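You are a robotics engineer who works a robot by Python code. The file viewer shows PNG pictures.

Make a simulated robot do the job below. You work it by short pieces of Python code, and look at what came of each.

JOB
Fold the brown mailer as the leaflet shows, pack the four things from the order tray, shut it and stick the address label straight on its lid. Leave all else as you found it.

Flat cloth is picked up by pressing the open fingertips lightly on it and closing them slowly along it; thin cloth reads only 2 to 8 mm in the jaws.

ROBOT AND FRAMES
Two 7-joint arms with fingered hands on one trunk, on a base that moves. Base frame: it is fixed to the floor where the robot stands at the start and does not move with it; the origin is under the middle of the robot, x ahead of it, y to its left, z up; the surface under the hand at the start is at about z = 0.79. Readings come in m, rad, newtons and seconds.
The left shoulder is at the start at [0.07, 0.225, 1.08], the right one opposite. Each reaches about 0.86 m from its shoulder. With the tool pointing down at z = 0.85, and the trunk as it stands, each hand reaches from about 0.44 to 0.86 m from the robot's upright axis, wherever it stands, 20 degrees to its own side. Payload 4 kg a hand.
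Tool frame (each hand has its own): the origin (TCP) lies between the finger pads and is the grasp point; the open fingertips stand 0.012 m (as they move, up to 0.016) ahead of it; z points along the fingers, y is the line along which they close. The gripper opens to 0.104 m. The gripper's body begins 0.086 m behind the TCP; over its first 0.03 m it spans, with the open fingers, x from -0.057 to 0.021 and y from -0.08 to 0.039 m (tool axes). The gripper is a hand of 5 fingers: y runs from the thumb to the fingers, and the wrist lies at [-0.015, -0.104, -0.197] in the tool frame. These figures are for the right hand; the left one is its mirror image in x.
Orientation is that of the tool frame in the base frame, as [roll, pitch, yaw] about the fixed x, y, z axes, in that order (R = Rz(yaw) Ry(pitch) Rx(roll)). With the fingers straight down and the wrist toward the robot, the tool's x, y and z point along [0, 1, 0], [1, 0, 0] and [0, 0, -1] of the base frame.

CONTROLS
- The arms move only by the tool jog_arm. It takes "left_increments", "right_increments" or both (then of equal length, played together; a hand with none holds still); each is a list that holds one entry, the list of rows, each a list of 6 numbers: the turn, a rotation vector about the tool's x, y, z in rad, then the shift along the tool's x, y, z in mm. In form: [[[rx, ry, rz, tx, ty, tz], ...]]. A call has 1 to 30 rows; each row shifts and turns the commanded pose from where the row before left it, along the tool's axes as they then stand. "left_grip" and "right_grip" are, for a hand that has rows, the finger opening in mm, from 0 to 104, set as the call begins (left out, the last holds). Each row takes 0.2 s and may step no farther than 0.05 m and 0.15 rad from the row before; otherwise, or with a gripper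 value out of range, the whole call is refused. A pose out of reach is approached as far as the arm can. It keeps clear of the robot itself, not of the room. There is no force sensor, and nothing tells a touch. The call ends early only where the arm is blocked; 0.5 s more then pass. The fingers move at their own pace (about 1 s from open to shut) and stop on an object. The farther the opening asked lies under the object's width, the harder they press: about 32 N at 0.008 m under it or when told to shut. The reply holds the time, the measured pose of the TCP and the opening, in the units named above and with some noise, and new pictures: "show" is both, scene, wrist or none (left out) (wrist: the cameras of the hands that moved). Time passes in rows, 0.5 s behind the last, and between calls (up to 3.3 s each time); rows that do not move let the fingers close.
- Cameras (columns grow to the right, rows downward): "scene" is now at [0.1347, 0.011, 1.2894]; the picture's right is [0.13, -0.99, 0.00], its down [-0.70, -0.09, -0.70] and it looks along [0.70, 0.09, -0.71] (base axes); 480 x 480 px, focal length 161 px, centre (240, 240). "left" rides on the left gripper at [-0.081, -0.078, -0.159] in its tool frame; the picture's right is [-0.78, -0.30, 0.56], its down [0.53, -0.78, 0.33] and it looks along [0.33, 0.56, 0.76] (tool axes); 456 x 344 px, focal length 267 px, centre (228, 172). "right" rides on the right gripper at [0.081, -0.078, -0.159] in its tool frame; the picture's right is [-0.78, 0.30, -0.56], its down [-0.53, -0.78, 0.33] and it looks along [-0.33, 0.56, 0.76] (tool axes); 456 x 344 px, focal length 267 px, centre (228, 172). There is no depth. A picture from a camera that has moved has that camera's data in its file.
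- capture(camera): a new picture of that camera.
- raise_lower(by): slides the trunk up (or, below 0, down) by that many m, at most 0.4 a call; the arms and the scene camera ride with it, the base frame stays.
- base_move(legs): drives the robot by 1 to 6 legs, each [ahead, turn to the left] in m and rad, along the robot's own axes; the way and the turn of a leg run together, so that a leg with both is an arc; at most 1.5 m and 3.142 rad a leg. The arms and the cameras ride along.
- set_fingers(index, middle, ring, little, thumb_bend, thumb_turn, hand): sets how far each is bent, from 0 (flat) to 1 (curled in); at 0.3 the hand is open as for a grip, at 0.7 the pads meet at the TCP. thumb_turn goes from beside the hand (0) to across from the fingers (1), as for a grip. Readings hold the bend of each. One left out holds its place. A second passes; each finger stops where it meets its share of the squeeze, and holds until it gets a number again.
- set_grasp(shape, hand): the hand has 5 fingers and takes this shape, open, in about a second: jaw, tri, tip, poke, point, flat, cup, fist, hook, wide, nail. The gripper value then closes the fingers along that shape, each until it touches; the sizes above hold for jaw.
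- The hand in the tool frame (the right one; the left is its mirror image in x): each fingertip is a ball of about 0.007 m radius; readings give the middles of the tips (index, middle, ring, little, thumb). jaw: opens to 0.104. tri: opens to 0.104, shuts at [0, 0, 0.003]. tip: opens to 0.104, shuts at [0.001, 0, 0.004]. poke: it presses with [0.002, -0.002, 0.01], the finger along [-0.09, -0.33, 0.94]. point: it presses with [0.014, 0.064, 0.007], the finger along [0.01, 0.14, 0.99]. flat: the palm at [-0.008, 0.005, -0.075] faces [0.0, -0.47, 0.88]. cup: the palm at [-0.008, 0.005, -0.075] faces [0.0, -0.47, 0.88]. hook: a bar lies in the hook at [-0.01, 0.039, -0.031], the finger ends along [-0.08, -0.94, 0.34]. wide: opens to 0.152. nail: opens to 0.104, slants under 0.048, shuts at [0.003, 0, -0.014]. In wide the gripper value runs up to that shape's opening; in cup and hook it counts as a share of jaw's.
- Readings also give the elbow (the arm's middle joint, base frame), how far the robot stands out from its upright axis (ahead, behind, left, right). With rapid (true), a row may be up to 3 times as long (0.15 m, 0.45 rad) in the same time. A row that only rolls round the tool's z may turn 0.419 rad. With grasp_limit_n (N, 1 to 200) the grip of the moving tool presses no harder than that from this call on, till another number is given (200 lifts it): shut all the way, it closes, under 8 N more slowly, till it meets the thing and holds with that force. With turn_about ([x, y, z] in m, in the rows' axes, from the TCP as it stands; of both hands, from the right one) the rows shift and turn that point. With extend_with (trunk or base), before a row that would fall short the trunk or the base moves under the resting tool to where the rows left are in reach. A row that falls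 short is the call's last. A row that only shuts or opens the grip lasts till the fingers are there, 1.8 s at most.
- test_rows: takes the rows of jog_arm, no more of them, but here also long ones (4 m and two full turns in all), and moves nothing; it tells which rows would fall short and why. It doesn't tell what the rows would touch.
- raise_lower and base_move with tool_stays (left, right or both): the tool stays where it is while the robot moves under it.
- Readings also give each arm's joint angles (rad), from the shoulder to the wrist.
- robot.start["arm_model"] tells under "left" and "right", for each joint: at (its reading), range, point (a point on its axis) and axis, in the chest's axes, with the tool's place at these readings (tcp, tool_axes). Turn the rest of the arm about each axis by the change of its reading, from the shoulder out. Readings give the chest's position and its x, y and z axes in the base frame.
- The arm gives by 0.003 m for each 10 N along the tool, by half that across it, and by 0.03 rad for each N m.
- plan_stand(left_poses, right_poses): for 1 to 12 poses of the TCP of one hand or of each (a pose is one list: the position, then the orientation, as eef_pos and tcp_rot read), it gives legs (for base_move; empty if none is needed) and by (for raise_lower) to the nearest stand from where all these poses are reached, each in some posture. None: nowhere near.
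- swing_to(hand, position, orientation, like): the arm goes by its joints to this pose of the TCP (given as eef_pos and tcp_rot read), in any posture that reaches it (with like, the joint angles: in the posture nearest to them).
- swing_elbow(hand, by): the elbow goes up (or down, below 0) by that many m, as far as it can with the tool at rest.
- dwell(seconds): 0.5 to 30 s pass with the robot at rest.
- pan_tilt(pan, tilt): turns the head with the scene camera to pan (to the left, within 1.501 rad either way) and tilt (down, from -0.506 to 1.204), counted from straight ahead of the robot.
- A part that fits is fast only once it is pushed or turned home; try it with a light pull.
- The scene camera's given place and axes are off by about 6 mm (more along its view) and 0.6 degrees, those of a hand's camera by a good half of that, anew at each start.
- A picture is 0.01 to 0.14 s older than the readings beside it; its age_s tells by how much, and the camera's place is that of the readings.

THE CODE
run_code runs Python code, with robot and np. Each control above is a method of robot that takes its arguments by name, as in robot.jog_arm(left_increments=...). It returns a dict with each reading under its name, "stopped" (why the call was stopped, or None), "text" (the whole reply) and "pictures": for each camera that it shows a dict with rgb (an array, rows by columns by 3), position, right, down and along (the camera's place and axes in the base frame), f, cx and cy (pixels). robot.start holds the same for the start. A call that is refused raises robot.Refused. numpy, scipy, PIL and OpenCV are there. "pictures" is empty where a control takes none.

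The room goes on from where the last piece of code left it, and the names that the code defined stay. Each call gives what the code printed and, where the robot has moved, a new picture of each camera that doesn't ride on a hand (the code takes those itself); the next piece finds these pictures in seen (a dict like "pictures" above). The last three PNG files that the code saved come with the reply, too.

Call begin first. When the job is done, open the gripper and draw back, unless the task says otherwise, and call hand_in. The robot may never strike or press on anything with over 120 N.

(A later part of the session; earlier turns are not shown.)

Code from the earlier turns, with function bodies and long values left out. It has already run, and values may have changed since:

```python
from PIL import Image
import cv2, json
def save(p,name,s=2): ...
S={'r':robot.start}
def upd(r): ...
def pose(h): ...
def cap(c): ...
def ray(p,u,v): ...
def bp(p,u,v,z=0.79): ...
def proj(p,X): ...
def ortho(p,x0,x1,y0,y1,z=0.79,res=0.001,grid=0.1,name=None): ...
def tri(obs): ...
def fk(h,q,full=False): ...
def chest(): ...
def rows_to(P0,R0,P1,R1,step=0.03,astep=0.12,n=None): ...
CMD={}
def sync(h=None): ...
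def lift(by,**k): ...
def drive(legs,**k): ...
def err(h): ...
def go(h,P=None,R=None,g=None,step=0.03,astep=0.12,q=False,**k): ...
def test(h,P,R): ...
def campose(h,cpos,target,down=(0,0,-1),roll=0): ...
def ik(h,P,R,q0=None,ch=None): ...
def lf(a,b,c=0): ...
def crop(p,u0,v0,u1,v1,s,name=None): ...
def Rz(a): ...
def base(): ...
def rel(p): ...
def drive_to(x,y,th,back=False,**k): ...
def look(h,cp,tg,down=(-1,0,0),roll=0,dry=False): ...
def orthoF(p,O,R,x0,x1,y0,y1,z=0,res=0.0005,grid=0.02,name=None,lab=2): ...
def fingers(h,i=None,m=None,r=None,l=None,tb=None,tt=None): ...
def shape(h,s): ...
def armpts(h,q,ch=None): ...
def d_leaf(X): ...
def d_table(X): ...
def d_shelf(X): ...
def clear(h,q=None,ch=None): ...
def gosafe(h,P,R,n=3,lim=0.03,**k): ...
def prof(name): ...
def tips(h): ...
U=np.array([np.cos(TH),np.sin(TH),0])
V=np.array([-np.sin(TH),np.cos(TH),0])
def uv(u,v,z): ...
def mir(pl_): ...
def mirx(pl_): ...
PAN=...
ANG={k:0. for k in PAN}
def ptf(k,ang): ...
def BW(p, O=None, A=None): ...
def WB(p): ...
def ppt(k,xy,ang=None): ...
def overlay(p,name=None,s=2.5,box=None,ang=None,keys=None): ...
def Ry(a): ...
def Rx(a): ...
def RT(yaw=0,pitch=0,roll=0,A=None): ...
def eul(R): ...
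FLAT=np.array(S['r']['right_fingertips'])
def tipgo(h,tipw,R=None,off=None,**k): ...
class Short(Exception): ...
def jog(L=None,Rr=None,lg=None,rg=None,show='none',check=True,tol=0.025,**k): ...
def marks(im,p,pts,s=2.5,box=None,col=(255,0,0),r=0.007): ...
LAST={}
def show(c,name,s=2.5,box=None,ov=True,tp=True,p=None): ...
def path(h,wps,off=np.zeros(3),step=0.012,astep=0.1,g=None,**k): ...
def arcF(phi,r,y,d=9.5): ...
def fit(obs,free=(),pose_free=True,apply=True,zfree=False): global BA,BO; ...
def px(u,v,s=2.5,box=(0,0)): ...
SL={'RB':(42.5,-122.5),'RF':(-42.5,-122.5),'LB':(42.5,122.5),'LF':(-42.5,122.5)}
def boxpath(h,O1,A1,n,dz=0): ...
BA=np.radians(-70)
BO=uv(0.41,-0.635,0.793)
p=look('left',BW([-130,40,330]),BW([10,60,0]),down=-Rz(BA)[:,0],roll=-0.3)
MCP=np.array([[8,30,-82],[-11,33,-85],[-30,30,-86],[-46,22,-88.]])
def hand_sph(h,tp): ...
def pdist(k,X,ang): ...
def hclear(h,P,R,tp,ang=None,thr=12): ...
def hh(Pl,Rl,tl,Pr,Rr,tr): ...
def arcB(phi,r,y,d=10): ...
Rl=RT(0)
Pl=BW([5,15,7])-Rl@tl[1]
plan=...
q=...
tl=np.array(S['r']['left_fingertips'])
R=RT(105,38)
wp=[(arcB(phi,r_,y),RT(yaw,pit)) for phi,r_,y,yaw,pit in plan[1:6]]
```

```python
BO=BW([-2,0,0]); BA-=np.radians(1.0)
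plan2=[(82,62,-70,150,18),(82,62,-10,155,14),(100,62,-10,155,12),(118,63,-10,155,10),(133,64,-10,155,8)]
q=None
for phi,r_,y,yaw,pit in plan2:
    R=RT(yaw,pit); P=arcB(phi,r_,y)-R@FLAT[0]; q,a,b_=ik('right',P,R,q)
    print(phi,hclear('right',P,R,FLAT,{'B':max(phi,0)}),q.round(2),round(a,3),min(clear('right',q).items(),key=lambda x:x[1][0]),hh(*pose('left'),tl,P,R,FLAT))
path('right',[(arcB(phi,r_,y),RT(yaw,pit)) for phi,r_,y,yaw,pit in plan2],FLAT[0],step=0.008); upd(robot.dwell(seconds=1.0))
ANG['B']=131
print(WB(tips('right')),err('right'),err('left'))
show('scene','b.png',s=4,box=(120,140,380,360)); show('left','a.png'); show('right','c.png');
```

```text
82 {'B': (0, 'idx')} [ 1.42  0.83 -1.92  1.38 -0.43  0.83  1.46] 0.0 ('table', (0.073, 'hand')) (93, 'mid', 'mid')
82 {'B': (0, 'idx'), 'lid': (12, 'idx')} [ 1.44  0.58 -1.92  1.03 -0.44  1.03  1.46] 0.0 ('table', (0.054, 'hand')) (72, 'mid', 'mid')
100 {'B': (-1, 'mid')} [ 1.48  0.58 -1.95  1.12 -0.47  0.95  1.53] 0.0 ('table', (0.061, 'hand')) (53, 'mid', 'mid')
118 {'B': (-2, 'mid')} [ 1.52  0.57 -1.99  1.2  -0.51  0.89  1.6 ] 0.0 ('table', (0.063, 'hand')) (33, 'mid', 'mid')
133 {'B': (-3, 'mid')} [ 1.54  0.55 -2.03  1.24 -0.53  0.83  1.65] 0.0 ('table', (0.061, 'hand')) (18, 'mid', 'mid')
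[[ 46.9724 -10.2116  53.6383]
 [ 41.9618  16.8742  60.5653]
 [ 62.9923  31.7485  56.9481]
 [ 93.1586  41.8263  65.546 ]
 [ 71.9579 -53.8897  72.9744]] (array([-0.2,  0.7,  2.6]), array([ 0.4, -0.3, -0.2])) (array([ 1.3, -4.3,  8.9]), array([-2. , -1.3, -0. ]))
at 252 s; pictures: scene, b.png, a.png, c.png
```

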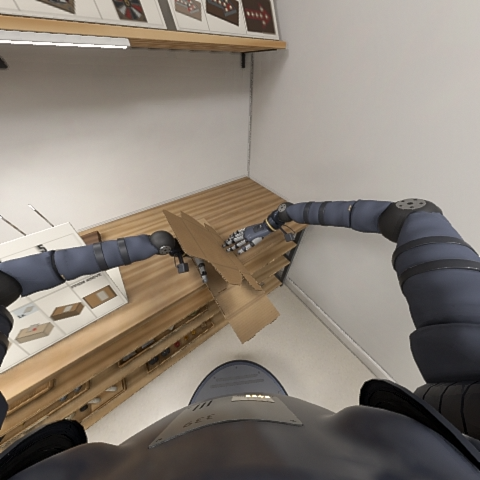

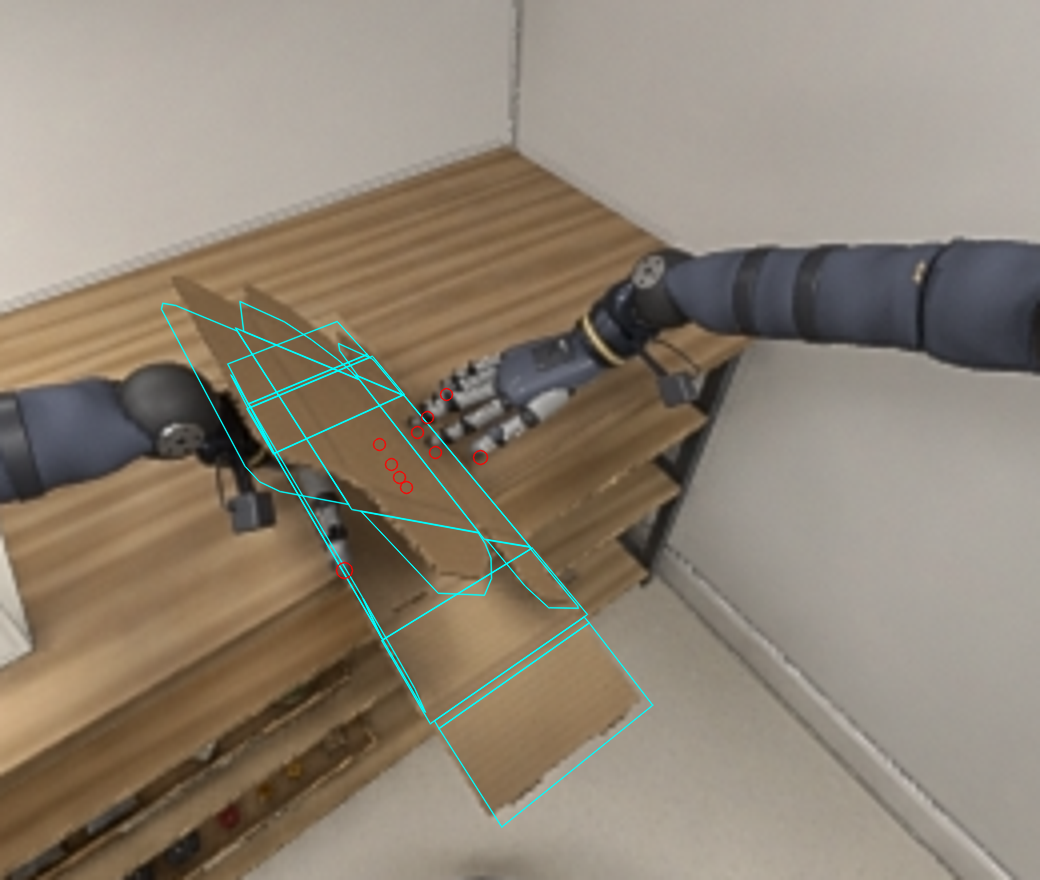

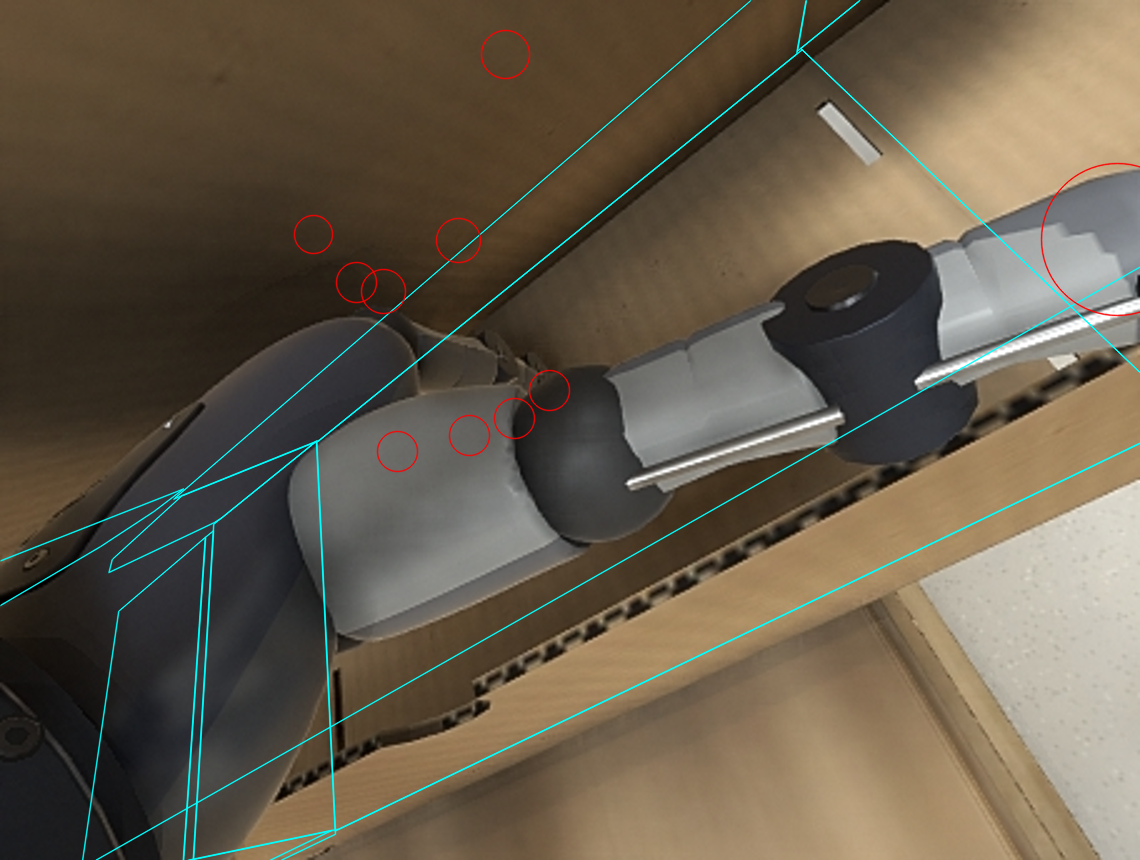

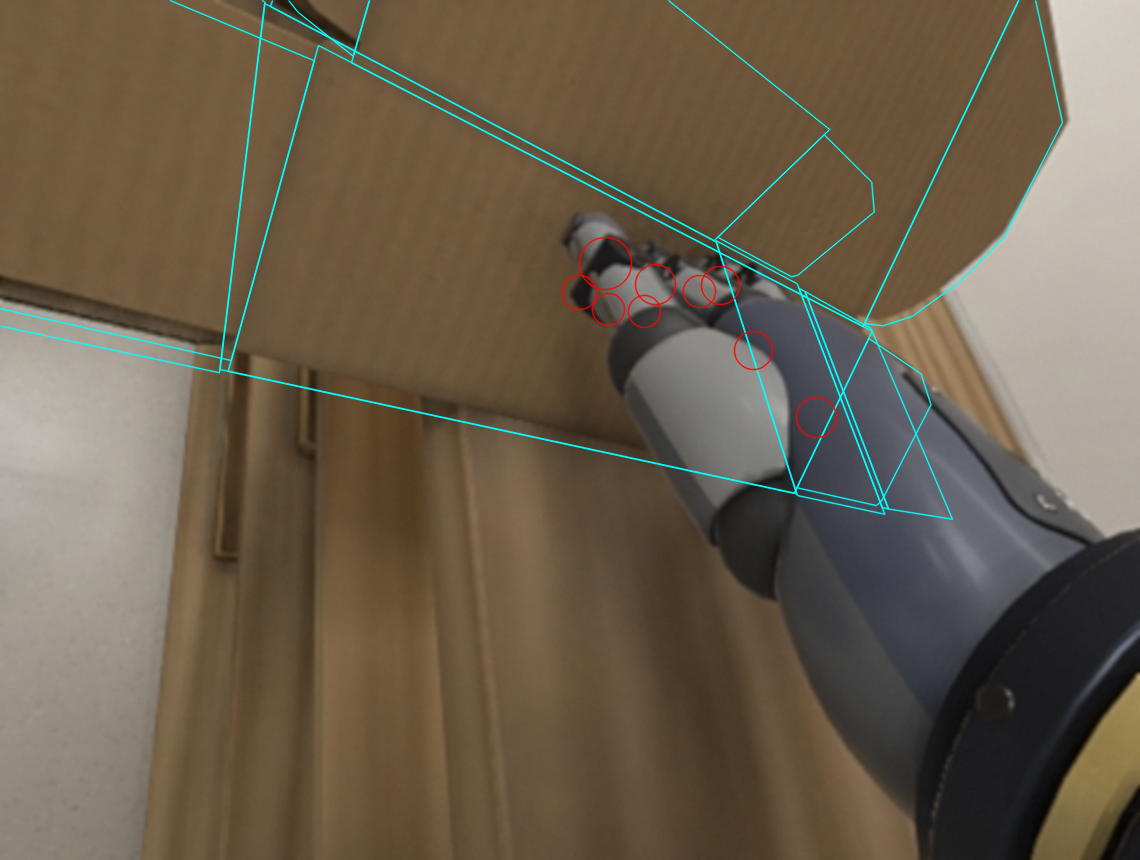

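```python
upd(robot.dwell(seconds=2))
path('right',[(arcB(110,63,-10),RT(155,10)),(arcB(85,63,-10),RT(155,14)),(BW([135,-60,70]),RT(150,14))],FLAT[0],step=0.012); upd(robot.dwell(seconds=2.0))
ANG['B']=85
show('scene','b.png',s=4,box=(120,140,380,360)); show('left','a.png'); show('right','c.png');
```

```text
at 259 s; pictures: scene, b.png, a.png, c.png
```

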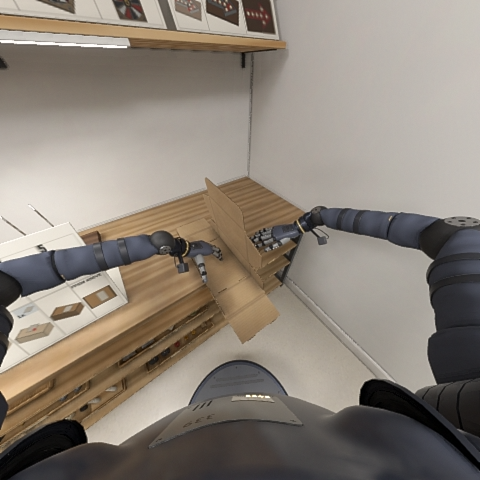

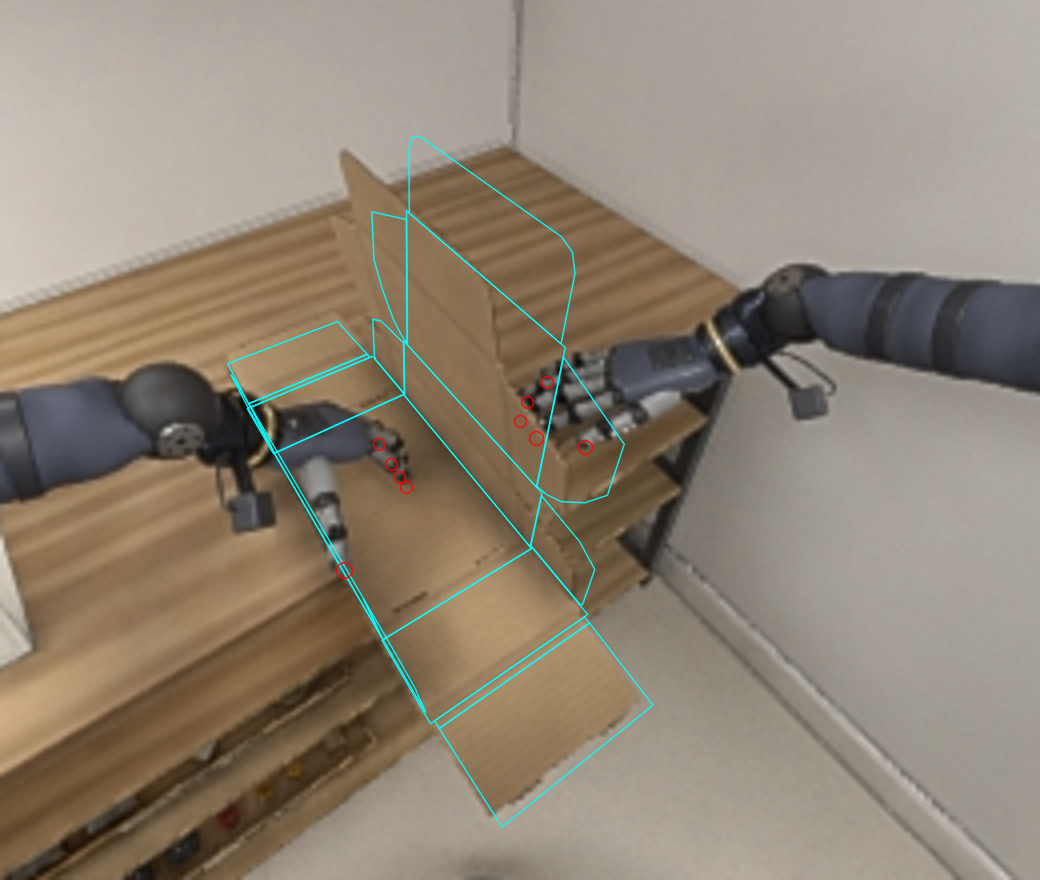

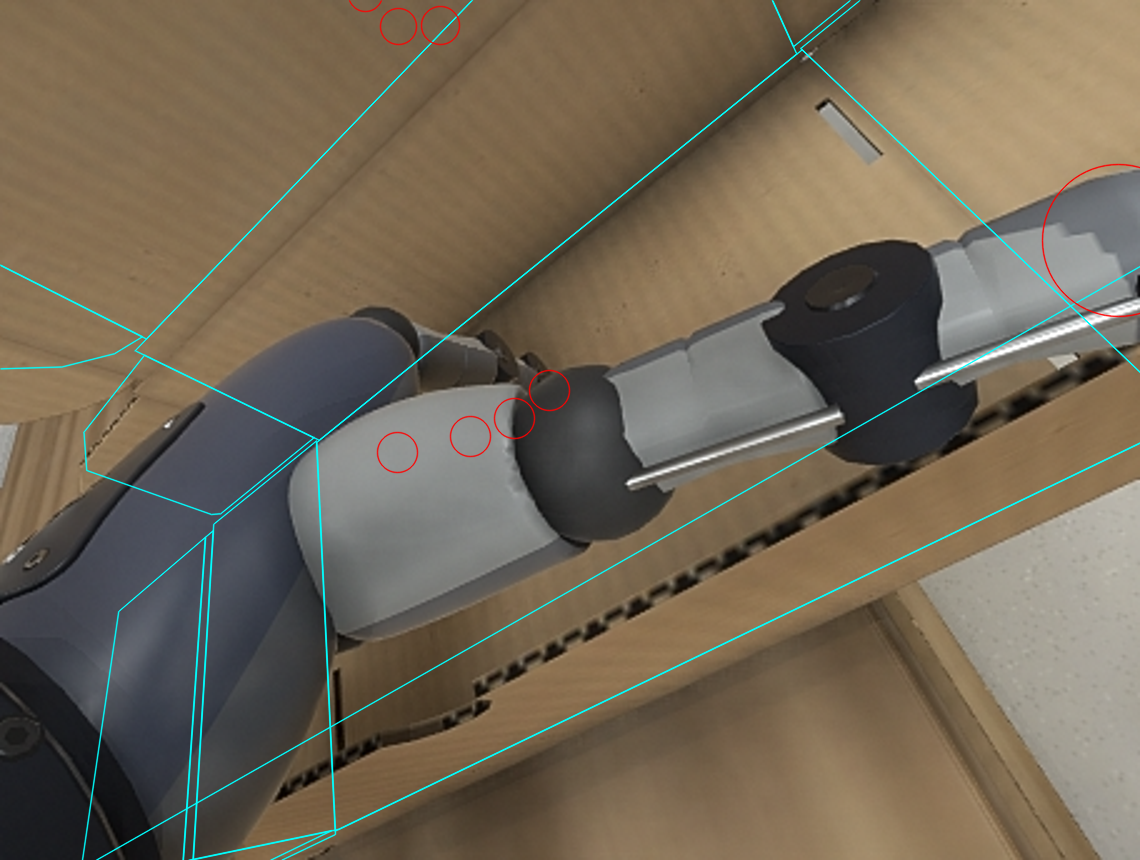

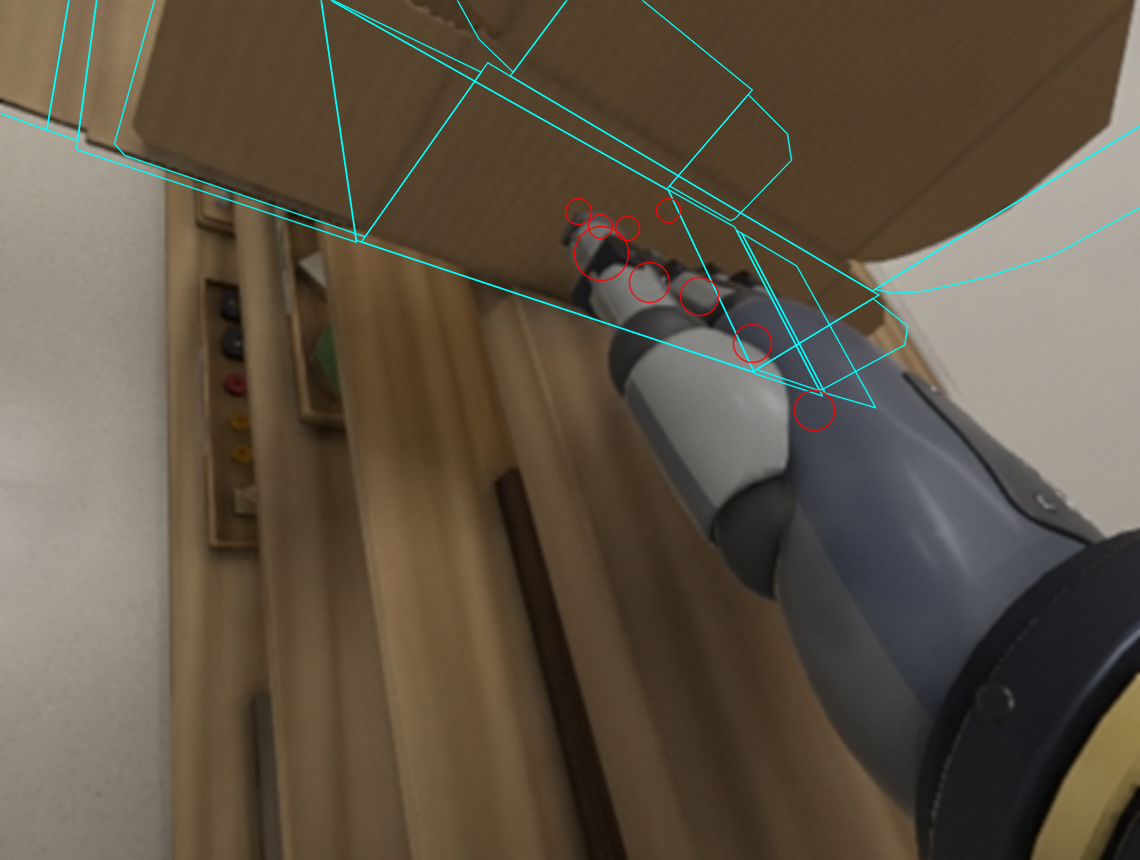

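```python
_cap=cap
def cap(c):
    p=dict(robot.capture(camera=c)['pictures'][c])
    if c=='scene': p['cx']-=0.5; p['cy']-=2.0
    return p
pa=LAST['left']
fit([(pa,'base',SL['RB'],px(850,132)),(pa,'base',(83.5,-126),px(805,58)),(pa,'B',((165.5,-100),(165.5,100)),px(490,28)),(pa,'B',((165.5,-100),(165.5,100)),px(180,342)),
     (pa,'F',((-165.5,-100,-1.5),(-165.5,100,-1.5)),px(1100,368)),(pa,'F',((-165.5,-100,-1.5),(-165.5,100,-1.5)),px(300,780))],free=['F','B'],pose_free=False)
upd(robot.dwell(seconds=10))
path('left',[(BW([0,15,30]),None),(BW([-30,15,140]),None),(BW([-60,15,150]),None)],tl[1])
shape('left','jaw'); go('left',g=20)
p=look('left',BW([-110,60,330]),BW([-20,70,0]),down=-Rz(BA)[:,0],roll=-0.3)
show('left','a.png',p=p); show('scene','b.png',s=4,box=(120,140,380,360));
```

```text
shift [0. 0. 0. 0.] {'F': np.float64(81.4), 'B': np.float64(99.3)} res [-2.  -5.2 -4.3 -2.6  0.3 -0.4 -1.7  2.9]
left at [ 0.5717 -0.3391  0.9452] err [ 0.8 -1.1 -0.5] [-0.  -0.2  0. ] w 0.0201
left at [ 0.6303 -0.3497  0.9283] err [ 3.4 -1.4 -1. ] [-0.1 -0.1  0.1] w 0.0198
at 278 s; pictures: scene, a.png, b.png
```

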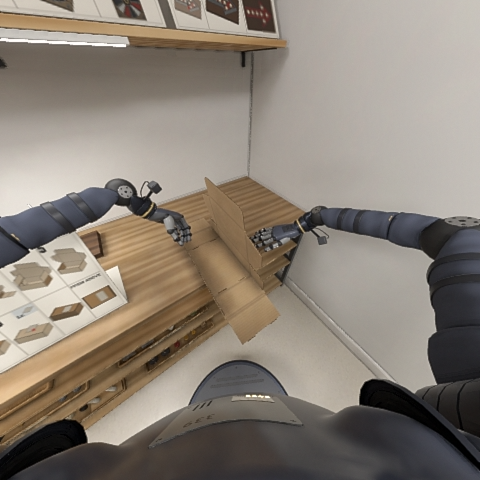

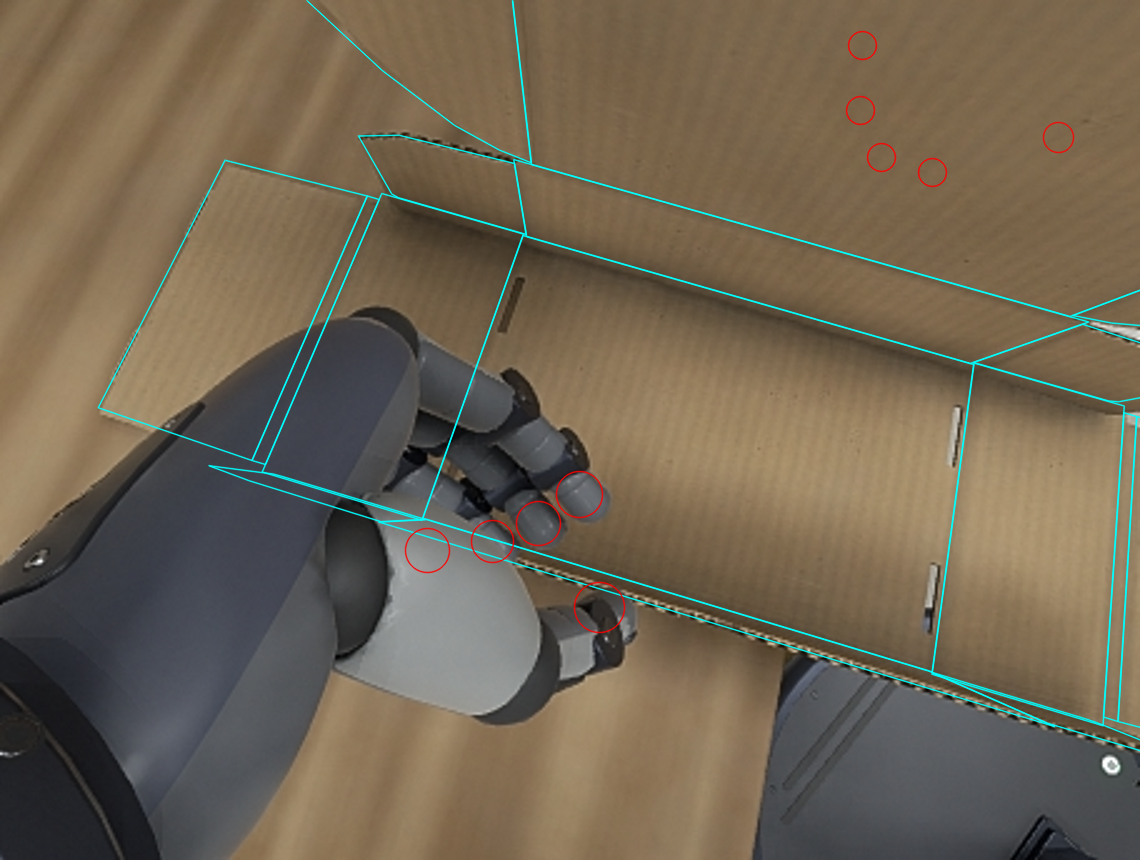

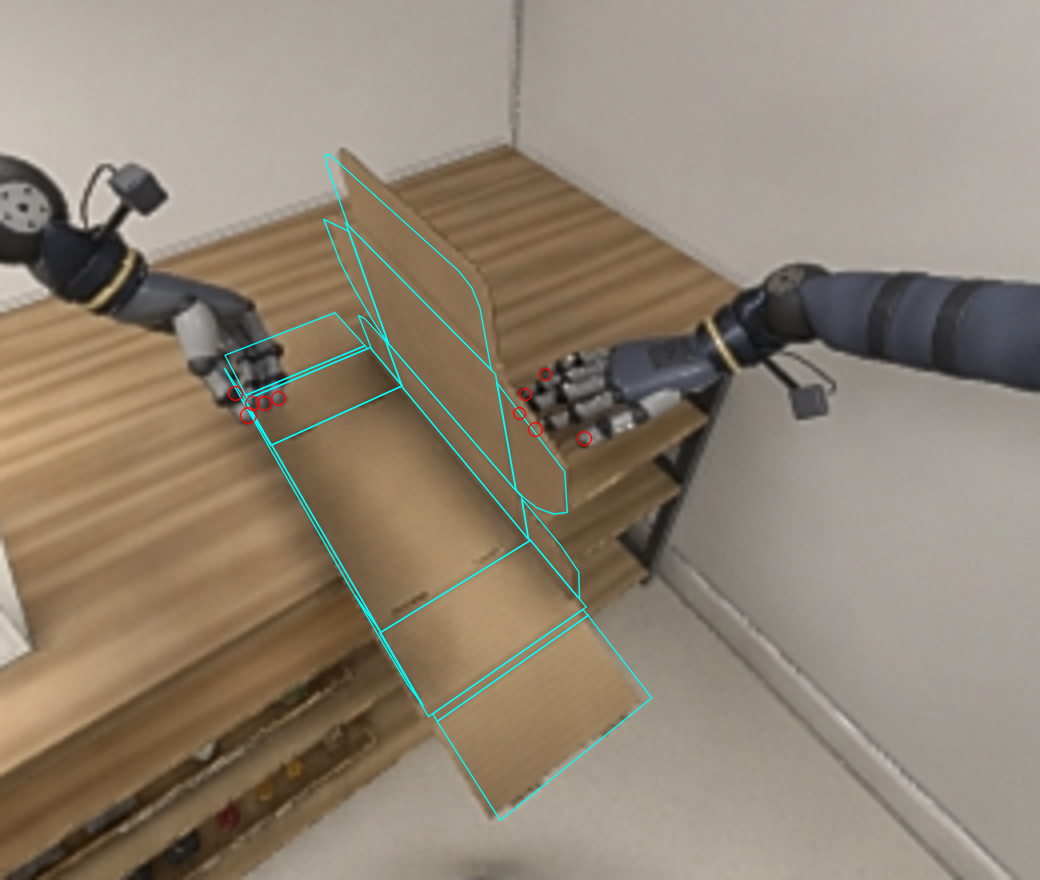

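```python
fit([(p,'base',SL['RB'],px(954,436)),(p,'base',SL['RF'],px(931,598)),(p,'base',SL['LB'],px(511,305)),(p,'L2',(-76,301),px(98,413)),(p,'BL',(158,180,-1.5),px(405,134)),
     (p,'F',((-165.5,-100,-1.5),(-165.5,100,-1.5)),px(660,607)),(p,'F',((-165.5,-100,-1.5),(-165.5,100,-1.5)),px(1000,709))],free=['F','B'])
def chk(h,wps,off,tp=None,ang=None,other=True,n=1,thr=8):
    tp=np.array(S['r'][h+'_fingertips']) if tp is None else tp; q=None; R=CMD[h][1]; o='left' if h=='right' else 'right'
    for i,w_ in enumerate(wps):
        X,R_=w_[:2]; R=R if R_ is None else R_; P=np.array(X)-R@off; q,a,b_=ik(h,P,R,q)
        an=w_[2] if len(w_)>2 else ang
        args=(P,R,tp,*pose(o),S['r'][o+'_fingertips']) if h=='left' else (*pose(o),S['r'][o+'_fingertips'],P,R,tp)
        m=min(clear(h,q).items(),key=lambda x:x[1][0])
        print(i,WB(X).round(),hclear(h,P,R,tp,an,thr),('IK %.3f %.2f'%(a,b_)) if a>0.002 or b_>0.02 else '',m if m[1][0]<0.05 else '',hh(*args) if other and hh(*args)[0]<40 else '')
JAW={h:np.array(robot.start[h+'_fingertips']) for h in ('left','right')}
O3=np.zeros(3)
go('left',BW([-190,10,150]),RT(10),g=104)
path('right',[(BW([150,-250,100]),RT(110,14)),(BW([30,-270,150]),RT(85,5))],FLAT[0],step=0.025)
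shape('right','jaw'); go('right',g=40)
wr=[(BW([0,-200,130]),RT(78)),(BW([0,5,110]),None),(BW([6,5,20]),None),(BW([6,5,3]),None)]
chk('right',wr,O3); chk('right',wr[-1:],O3,ang={'F':126})
```

```text
shift [-2.5  3.4 -0.3  0. ] {'F': np.float64(85.4), 'B': np.float64(97.4)} res [ 0.7  0.5  0.7 -0.5  0.1  0.4 -0.4 -0.3 -0.9 -0.4 -0.5  0.5]
left at [ 0.5543 -0.2654  0.9427] err [ 1.  -0.6 -0.3] [ 0.1 -0.3 -0.1] w 0.1037
Traceback (most recent call last):
  File "code45", line 15, in <module>
    path('right',[(BW([150,-250,100]),RT(110,14)),(BW([30,-270,150]),RT(85,5))],FLAT[0],step=0.025)
    ~~~~^^^^^^^^^^^^^^^^^^^^^^^^^^^^^^^^^^^^^^^^^^^^^^^^^^^^^^^^^^^^^^^^^^^^^^^^^^^^^^^^^^^^^^^^^^^
  File "code28", line 8, in path
    r=jog(L=rows,lg=g,**k) if h=='left' else jog(Rr=rows,rg=g,**k)
                                             ~~~^^^^^^^^^^^^^^^^^^
  File "code25", line 11, in jog
    if 'fall short' in tx: raise Short(tx.split('\n')[0])
                           ^^^^^^^^^^^^^^^^^^^^^^^^^^^^^^
Short: right hand would fall short: row 12, 13, 14, 15, 16, 17 (row 12: joint 4, 7 at its end (1 is at the shoulder); short by 0.02 m and 0.052 rad; the last pose is in reach with the trunk moved by 0.2 m; with extend_with the robot looks for a place from which the rows are in reach)
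at 280 s; pictures: scene
```

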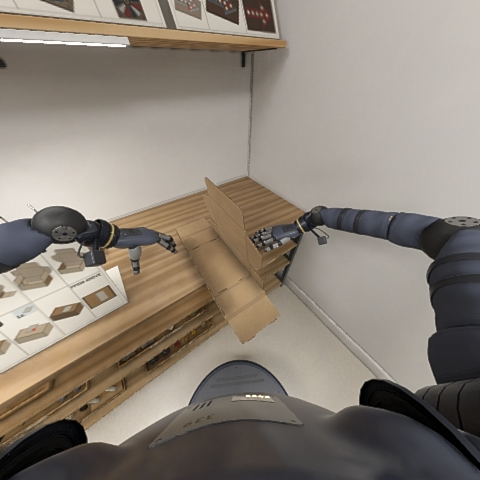

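```python
path('right',[(BW([210,-150,100]),RT(125,14))],FLAT[0],step=0.025)
go('left',BW([-150,60,170]),RT(10))
drive([[-0.16,0]])
fingers('right',0.05,1,1,1,1,0.6); upd(robot.dwell(seconds=1.5)); PT={'right':np.array(S['r']['right_fingertips'])}; print(PT['right']*1000,S['r']['right_bend'])
fingers('left',0.3,0.3,0.3,0.3,0,0); upd(robot.dwell(seconds=1.5)); tl=np.array(S['r']['left_fingertips'])
print(WB(tips('right')),WB(tips('left')))
def arcBi(phi,r,y,d=9):
    a=np.radians(phi); return BW([82+r*np.cos(a)-d*np.sin(a),y,r*np.sin(a)+d*np.cos(a)])
wl=[(BW([-20,40,150]),RT(10)),(BW([0,40,20]),None),(BW([0,40,-1]),None)]
chk('left',wl,tl[1])
wr=[(BW([110,-290,90]),RT(95,10)),(BW([20,-250,80]),RT(70,10)),(BW([40,-110,65]),RT(55,5)),(arcBi(97,62,-100),RT(50,5)),(arcBi(75,62,-100),RT(50,5),{'B':75}),(arcBi(56,62,-100),RT(50,5),{'B':56})]
chk('right',wr,PT['right'][0])
```

```text
left at [ 0.6149 -0.2891  0.9632] err [ 1.7 -1.9  0.2] [ 0.1 -0.   0. ] w 0.1037
base [-0.0881, -0.3732, -0.168]
[[ 11.4  90.5 -18.9]
 [ -9.9 -21.1 -28.1]
 [-23.7 -24.8 -30. ]
 [-38.4 -17.3 -36.1]
 [ 34.3  39.2 -42.6]] [0.05, 0.86, 0.85, 0.85, 1.0, 0.62]
[[ 136.796  -294.8828   94.8758]
 [ 214.3302 -367.3798  107.7513]
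 [ 228.3201 -362.3855  114.1514]
 [ 240.7722 -355.569   116.816 ]
 [ 158.1248 -349.2796   97.2296]] [[-164.5197  -74.8576  165.494 ]
 [-167.776   -57.558   164.4296]
 [-169.1486  -42.2691  166.9581]
 [-175.8567  -25.9267  187.3987]
 [-251.1608 -192.4776  256.5612]]
0 [-20.  40. 150.] {}   
1 [-0. 40. 20.] {}   
2 [-0. 40. -1.] {'base': (-8, 'mid'), 'F': (2, 'thumb'), 'table': (-5, 'mid')}   
0 [ 110. -290.   90.] {}   
1 [  20. -250.   80.] {} IK 0.019 0.22  
2 [  40. -110.   65.] {} IK 0.036 0.52  
3 [  66. -100.   60.] {'B': (2, 'idx'), 'BR': (7, 'lit'), 'lid': (7, 'idx'), 'WR': (2, 'ring')} IK 0.037 0.56  
4 [  89. -100.   62.] {'B': (2, 'idx')} IK 0.035 0.53  
5 [ 109. -100.   56.] {'B': (2, 'idx')} IK 0.033 0.50
at 291 s; pictures: scene
```

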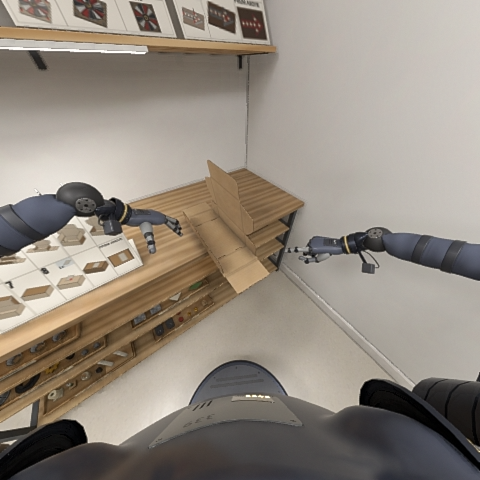

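```python
upd(robot.dwell(seconds=1.5)); print(S['r']['right_bend'],np.array(S['r']['right_fingertips'])*1000)
print(S['r']['right_joint angles'],S['r']['right_elbow'])
def tpath(h,wps,off):
    P0,R0=CMD[h]; rows=[]
    for w_ in wps:
        X,R=w_[:2]; R=R0 if R is None else R; P=np.array(X)-R@off
        rows+=rows_to(P0,R0,P,R,0.3,0.5); P0,R0=P,R
    return robot.test_rows(**{h+'_increments':[[list(map(float,x)) for x in rows]]})['text'].split('\n')[0]
print(tpath('right',wr,PT['right'][0]))
R=RT(50,5); P=arcBi(56,62,-100)-R@PT['right'][0]
for q0 in [None,[0.9,0.7,-1.3,1.8,0.3,-1.2,1.2],[0.6,0.3,-0.8,1.6,1.0,-1.2,0.5]]: print(ik('right',P,R,q0))
```

```text
[0.05, 1.0, 1.0, 1.0, 1.0, 0.81] [[ 11.4  90.5 -18.9]
 [-10.2  -7.2 -56.6]
 [-24.5  -9.5 -63.8]
 [-38.6 -10.4 -66.8]
 [ 25.3  36.  -34.9]]
[1.7, 1.356, -2.136, 1.813, -0.672, 0.59, 1.815] [-0.0255, -0.937, 1.1445]
right hand would fall short: row 3, 4, 5, 6, 7 (row 3: joint 4, 5, 7 at its end (1 is at the shoulder); short by 0.056 m and 0.175 rad; another posture of the arm reaches the last pose; with extend_with the robot looks for a place from which the rows are in reach)
(array([ 1.687 ,  0.4072, -2.1441,  1.8221,  0.7451, -1.1983,  1.9667]), np.float64(7.0922823301208275e-06), np.float64(8.761804041983348e-05))
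(array([ 0.9667,  0.4918, -1.2461,  1.822 ,  0.3399, -1.5669,  1.3667]), np.float64(1.560064200880832e-06), np.float64(1.463268765639041e-05))
(array([ 0.6863,  0.3488, -0.8831,  1.822 ,  0.1056, -1.636 ,  1.0637]), np.float64(3.2531450085887095e-06), np.float64(4.1005977609795414e-05))
at 292 s; pictures: scene
```

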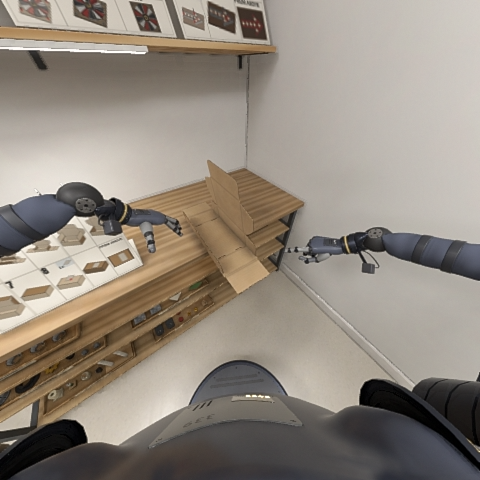

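```python
PT['right']=np.array(S['r']['right_fingertips'])
path('right',[(BW([250,-290,190]),RT(120,5))],PT['right'][0],step=0.025)
R=RT(85,0); P=BW([230,-250,190])-R@PT['right'][0]
q,a,b_=ik('right',P,R,[0.9,0.7,-1.0,1.8,0.5,-1.5,1.0]); print(q,a,b_,clear('right',q))
def swing(h,P,R,q):
    r=upd(robot.swing_to(hand=h,position=list(map(float,P)),orientation=eul(R),like=list(map(float,q)))); sync(h); print(r[h+'_joint angles'],clear(h)); return r
swing('right',P,R,q)
wr=[(BW([110,-290,110]),RT(85,5)),(BW([20,-250,80]),RT(70,5)),(BW([40,-110,65]),RT(52,0)),(arcBi(97,62,-100),RT(48,0)),(arcBi(75,62,-100),RT(48,0),{'B':75}),(arcBi(56,62,-100),RT(48,0),{'B':56})]
chk('right',wr,PT['right'][0]); print(tpath('right',wr,PT['right'][0]))
```

```text
[ 0.866   1.2911 -0.6806  2.024   1.3433 -1.2041  0.2454] 7.068143373177322e-06 6.082825213059908e-05 {'leaf': (0.695, 'cam'), 'table': (0.375, 'hand'), 'shelf': (0.765, 'hand'), 'rwall': (0.304, 'upper'), 'bwall': (0.918, 'hand')}
[0.84, 1.285, -0.646, 2.021, 1.342, -1.213, 0.241] {'leaf': (0.696, 'cam'), 'table': (0.376, 'hand'), 'shelf': (0.765, 'hand'), 'rwall': (0.305, 'upper'), 'bwall': (0.918, 'hand')}
0 [ 110. -290.  110.] {}   
1 [  20. -250.   80.] {}   
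2 [  40. -110.   65.] {}   
3 [  66. -100.   60.] {'B': (2, 'idx'), 'lid': (6, 'idx'), 'WR': (-1, 'lit')}   
4 [  89. -100.   62.] {'B': (2, 'idx')}   
5 [ 109. -100.   56.] {'B': (2, 'idx')}   
every row is in reach
at 297 s; pictures: scene
```

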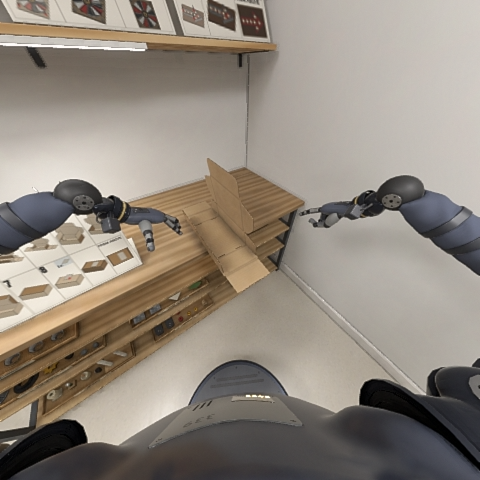

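```python
wl=[(BW([-20,10,150]),RT(5,-2)),(BW([8,10,20]),None),(BW([8,10,-1]),None)]
path('left',wl,tl[1],step=0.02); print(WB(tips('left'))[:3],err('left'))
wr=[(BW([110,-290,110]),RT(85,5)),(BW([20,-250,80]),RT(70,5)),(BW([35,-110,65]),RT(48,0)),(arcBi(97,62,-100),RT(45,0)),(arcBi(75,62,-100),RT(48,0),{'B':75}),(arcBi(55,62,-100),RT(50,0),{'B':55})]
chk('right',wr,PT['right'][0])
path('right',[w_[:2] for w_ in wr[:3]],PT['right'][0],step=0.025)
path('right',[w_[:2] for w_ in wr[3:]],PT['right'][0],step=0.008); upd(robot.dwell(seconds=1.5))
print(WB(tips('right'))[0],WB(arcBi(55,62,-100)))
ANG['B']=56; i1=show('scene',None,s=4,box=(150,130,350,320))
path('right',[(arcBi(80,62,-100),RT(48,0)),(BW([40,-115,65]),RT(45,0))],PT['right'][0],step=0.01); upd(robot.dwell(seconds=1.5))
ANG['B']=87; i2=show('scene',None,s=4,box=(150,130,350,320)); Image.fromarray(np.hstack([i1,i2])).save('b.png')
show('left','a.png'); show('right','c.png');
```

```text
[[10.3701 -6.3625  8.3094]
 [ 7.7712 11.3763  8.3135]
 [ 8.5431 26.4985  9.8577]] (array([ 1.1, -0.2,  7.1]), array([-1. , -0.7,  0.1]))
0 [ 110. -290.  110.] {}   
1 [  20. -250.   80.] {}   
2 [  35. -110.   65.] {}   
3 [  66. -100.   60.] {'B': (2, 'idx'), 'lid': (6, 'idx'), 'WR': (1, 'lit')}   (23, 'cam', 'cam')
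4 [  89. -100.   62.] {'B': (2, 'idx')}   
5 [ 110. -100.   56.] {'B': (2, 'idx')}   
[117.7838 -87.5452  72.7648] [ 110.1894 -100.       55.9496]
at 314 s; pictures: scene, b.png, a.png, c.png
```

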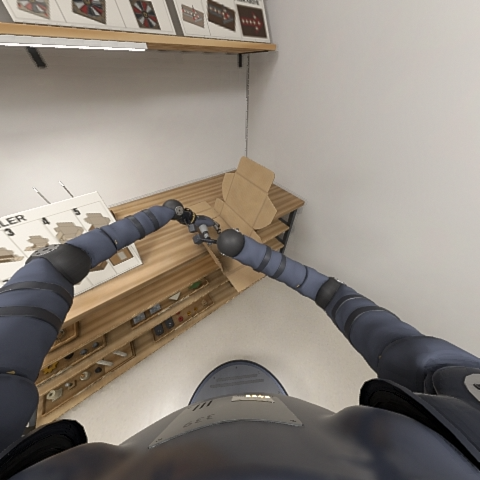

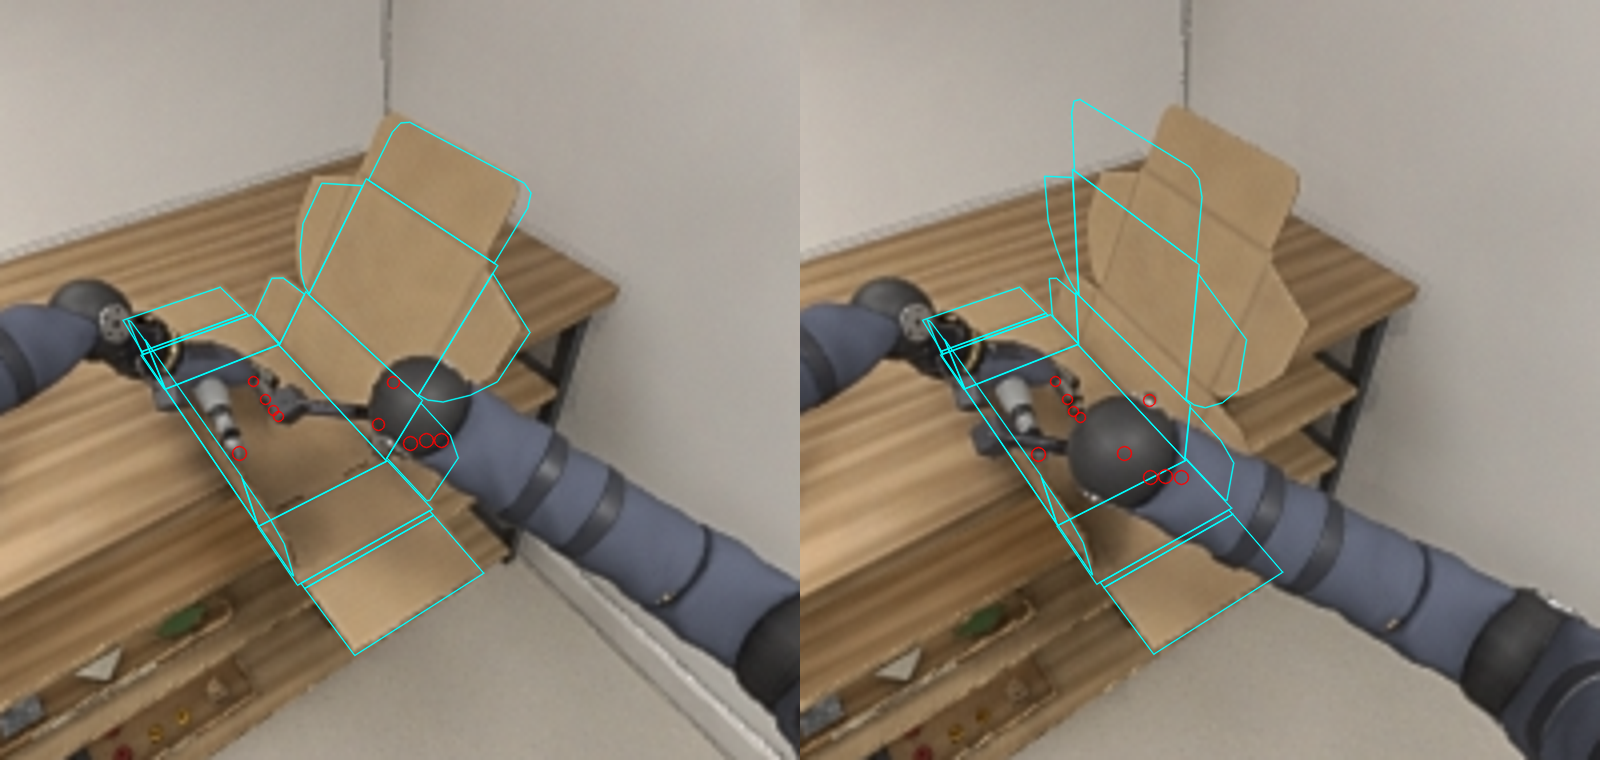

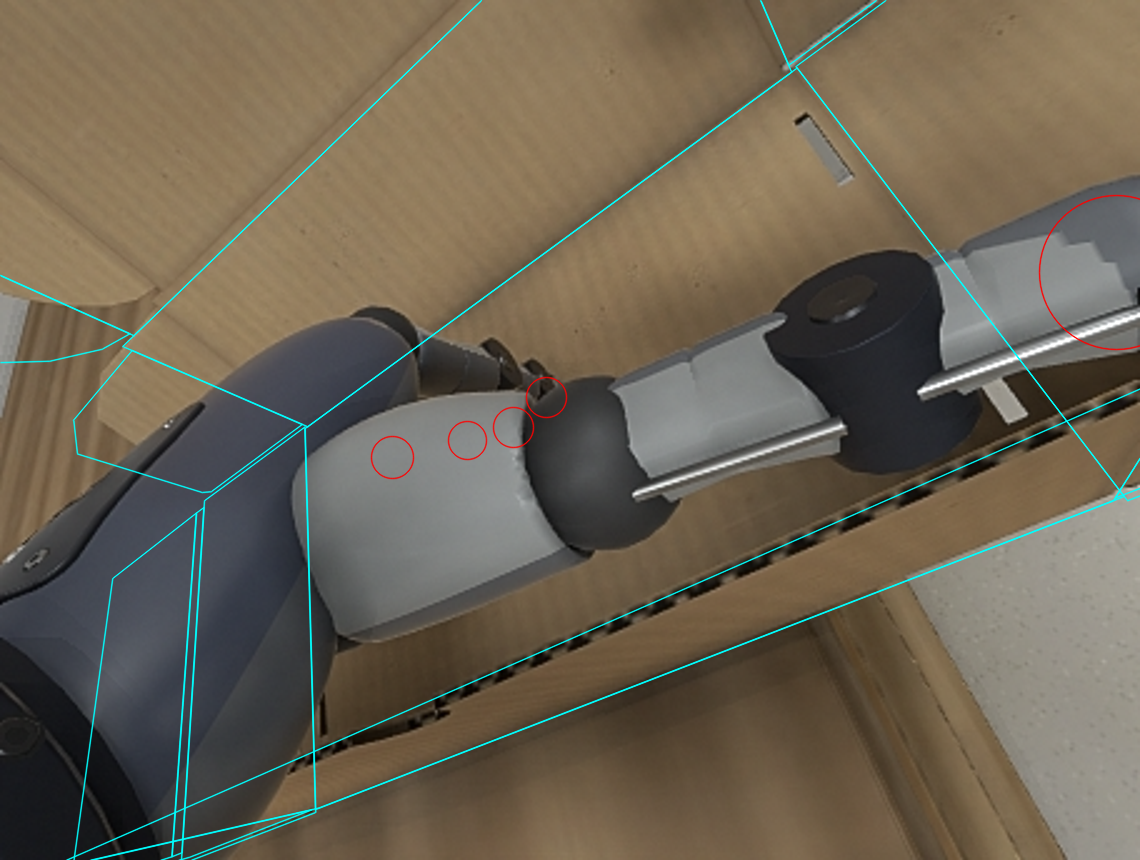

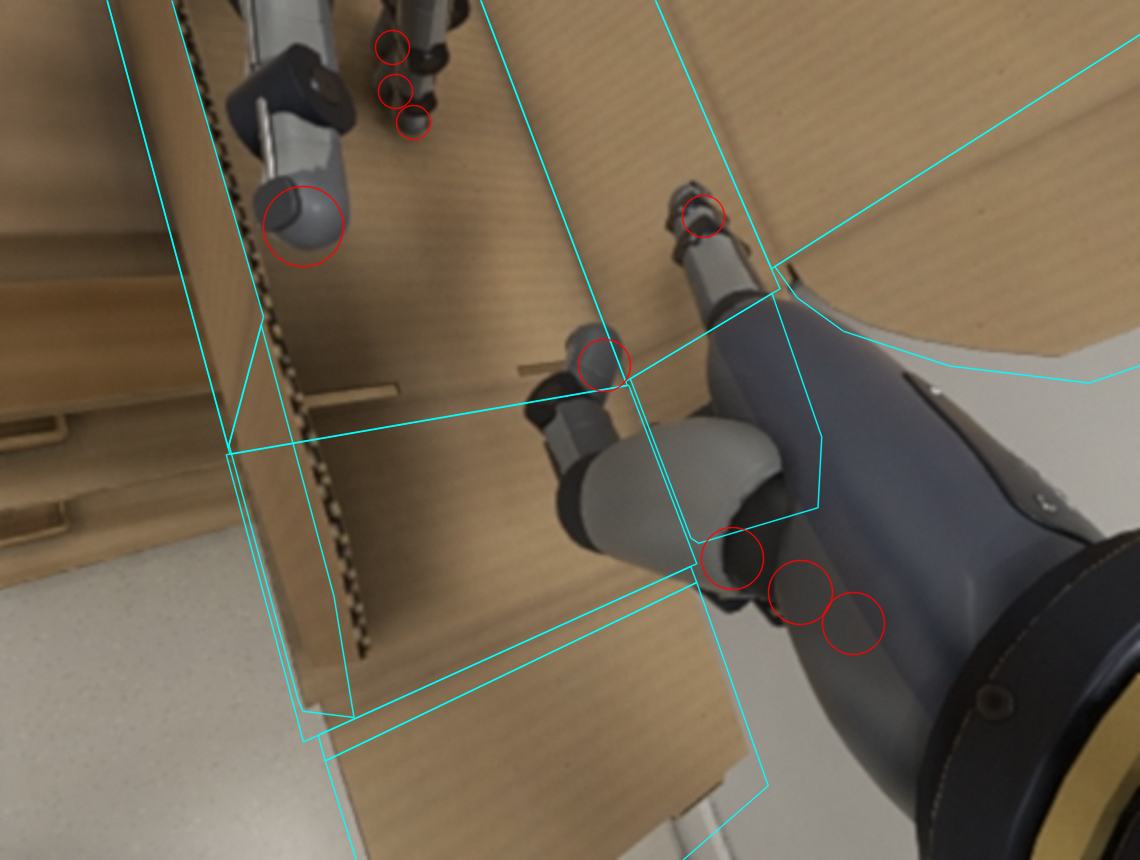

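```python
pa=LAST['left']; pc=LAST['right']
ANG['B']=65
fit([(pa,'base',SL['RB'],px(825,150)),(pa,'base',(83.5,-126),px(786,68)),(pa,'lid',(167,118),px(156,289)),(pc,'base',(-26,-122.5),px(398,390)),(pc,'base',(26,-122.5),px(518,372)),(pc,'lid',(167,-118),px(790,266)),
 (pc,'F',((-165.5,-100,-1.5),(-165.5,100,-1.5)),px(200,70)),(pa,'F',((-165.5,-100,-1.5),(-165.5,100,-1.5)),px(800,555))],free=['B','F'])
print(S['r']['right_bend'],np.array(S['r']['right_fingertips'])*1000)
PT['right']=np.array(S['r']['right_fingertips'])
wr=[(BW([20,-250,80]),RT(70,5)),(BW([120,-270,50]),RT(100,10)),(BW([165,-200,42]),RT(125,14)),(arcB(55,62,-100),RT(135,14)),(arcB(60,62,-40),RT(145,12)),(arcB(90,62,-40),RT(145,12),{'B':90})]
chk('right',wr,PT['right'][0]); print(tpath('right',wr,PT['right'][0]))
```

```text
shift [ 7.2 -5.2 -3.   0. ] {'B': np.float64(77.1), 'F': np.float64(83.9)} res [-1.   1.6  0.2  1.  -5.2 -2.  -0.4  0.2  0.8  3.3  1.3  1.   4.5 -3.1]
[0.0, 1.0, 1.0, 1.0, 1.0, 0.81] [[ 14.  107.2 -41.7]
 [-10.2  -7.2 -56.6]
 [-24.5  -9.5 -63.8]
 [-38.6 -10.4 -66.8]
 [ 25.3  36.  -34.9]]
0 [  20. -250.   80.] {}   
1 [ 120. -270.   50.] {}   
2 [ 165. -200.   42.] {}   
3 [ 126. -100.   45.] {}   
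4 [122. -40.  49.] {} IK 0.013 0.07  
5 [ 92. -40.  62.] {'B': (0, 'idx')} IK 0.004 0.02  
right hand would fall short: row 6, 7 (row 6: joint 4 at its end (1 is at the shoulder); short by 0.023 m and 0.052 rad; the last pose is in reach with the trunk moved by -0.05 m; with extend_with the robot looks for a place from which the rows are in reach)
at 314 s; pictures: scene
```

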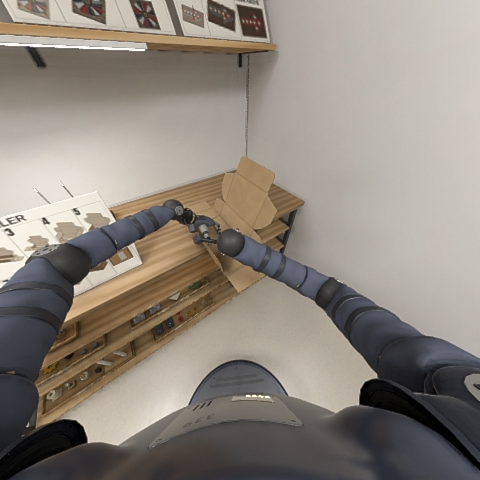

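```python
path('right',[(BW([20,-250,80]),RT(70,5))],PT['right'][0],step=0.025)
fingers('right',0.1); upd(robot.dwell(seconds=0.5)); PT['right']=np.array(S['r']['right_fingertips']); print(PT['right'][0]*1000)
p=look('right',BW([40,-430,190]),BW([130,-120,70]),down=(0,0,-1),roll=0.0,dry=True)
P,R=campose('right',BW([40,-430,190]),BW([130,-120,70]),roll=-0.3); print(WB(P),test('right',P,R)['text'][:200],hclear('right',P,R,PT['right']))
go('right',P,R); upd(robot.dwell(seconds=0.5))
show('right','a.png',ov=False,tp=False); show('scene','b.png',s=5,box=(150,130,350,320),ov=False,tp=False);
```

```text
[ 10.1  85.2 -13.4]
ik [ 0.3728 -0.6055  0.8831] [-0.09  0.79 -0.36  2.22 -0.05 -0.39  1.41] 9.28915430906844e-06 8.050545971924145e-05
[  94.6458 -271.5089   90.9021] every row is in reach
right fingertips at the last pose, as now bent (base frame): [[0.433, -0.618, 0.947], [0.338, -0.649, 0.917], [0.336, -0.665, 0.914], [0.335, -0.679, 0.911], [0.378, -0.612, 0.94 {}
right at [ 0.3743 -0.6163  0.8848] err [ 1.4 -0.2  0.9] [0.1 0.3 0.3] w 0.041
at 321 s; pictures: scene, a.png, b.png
```

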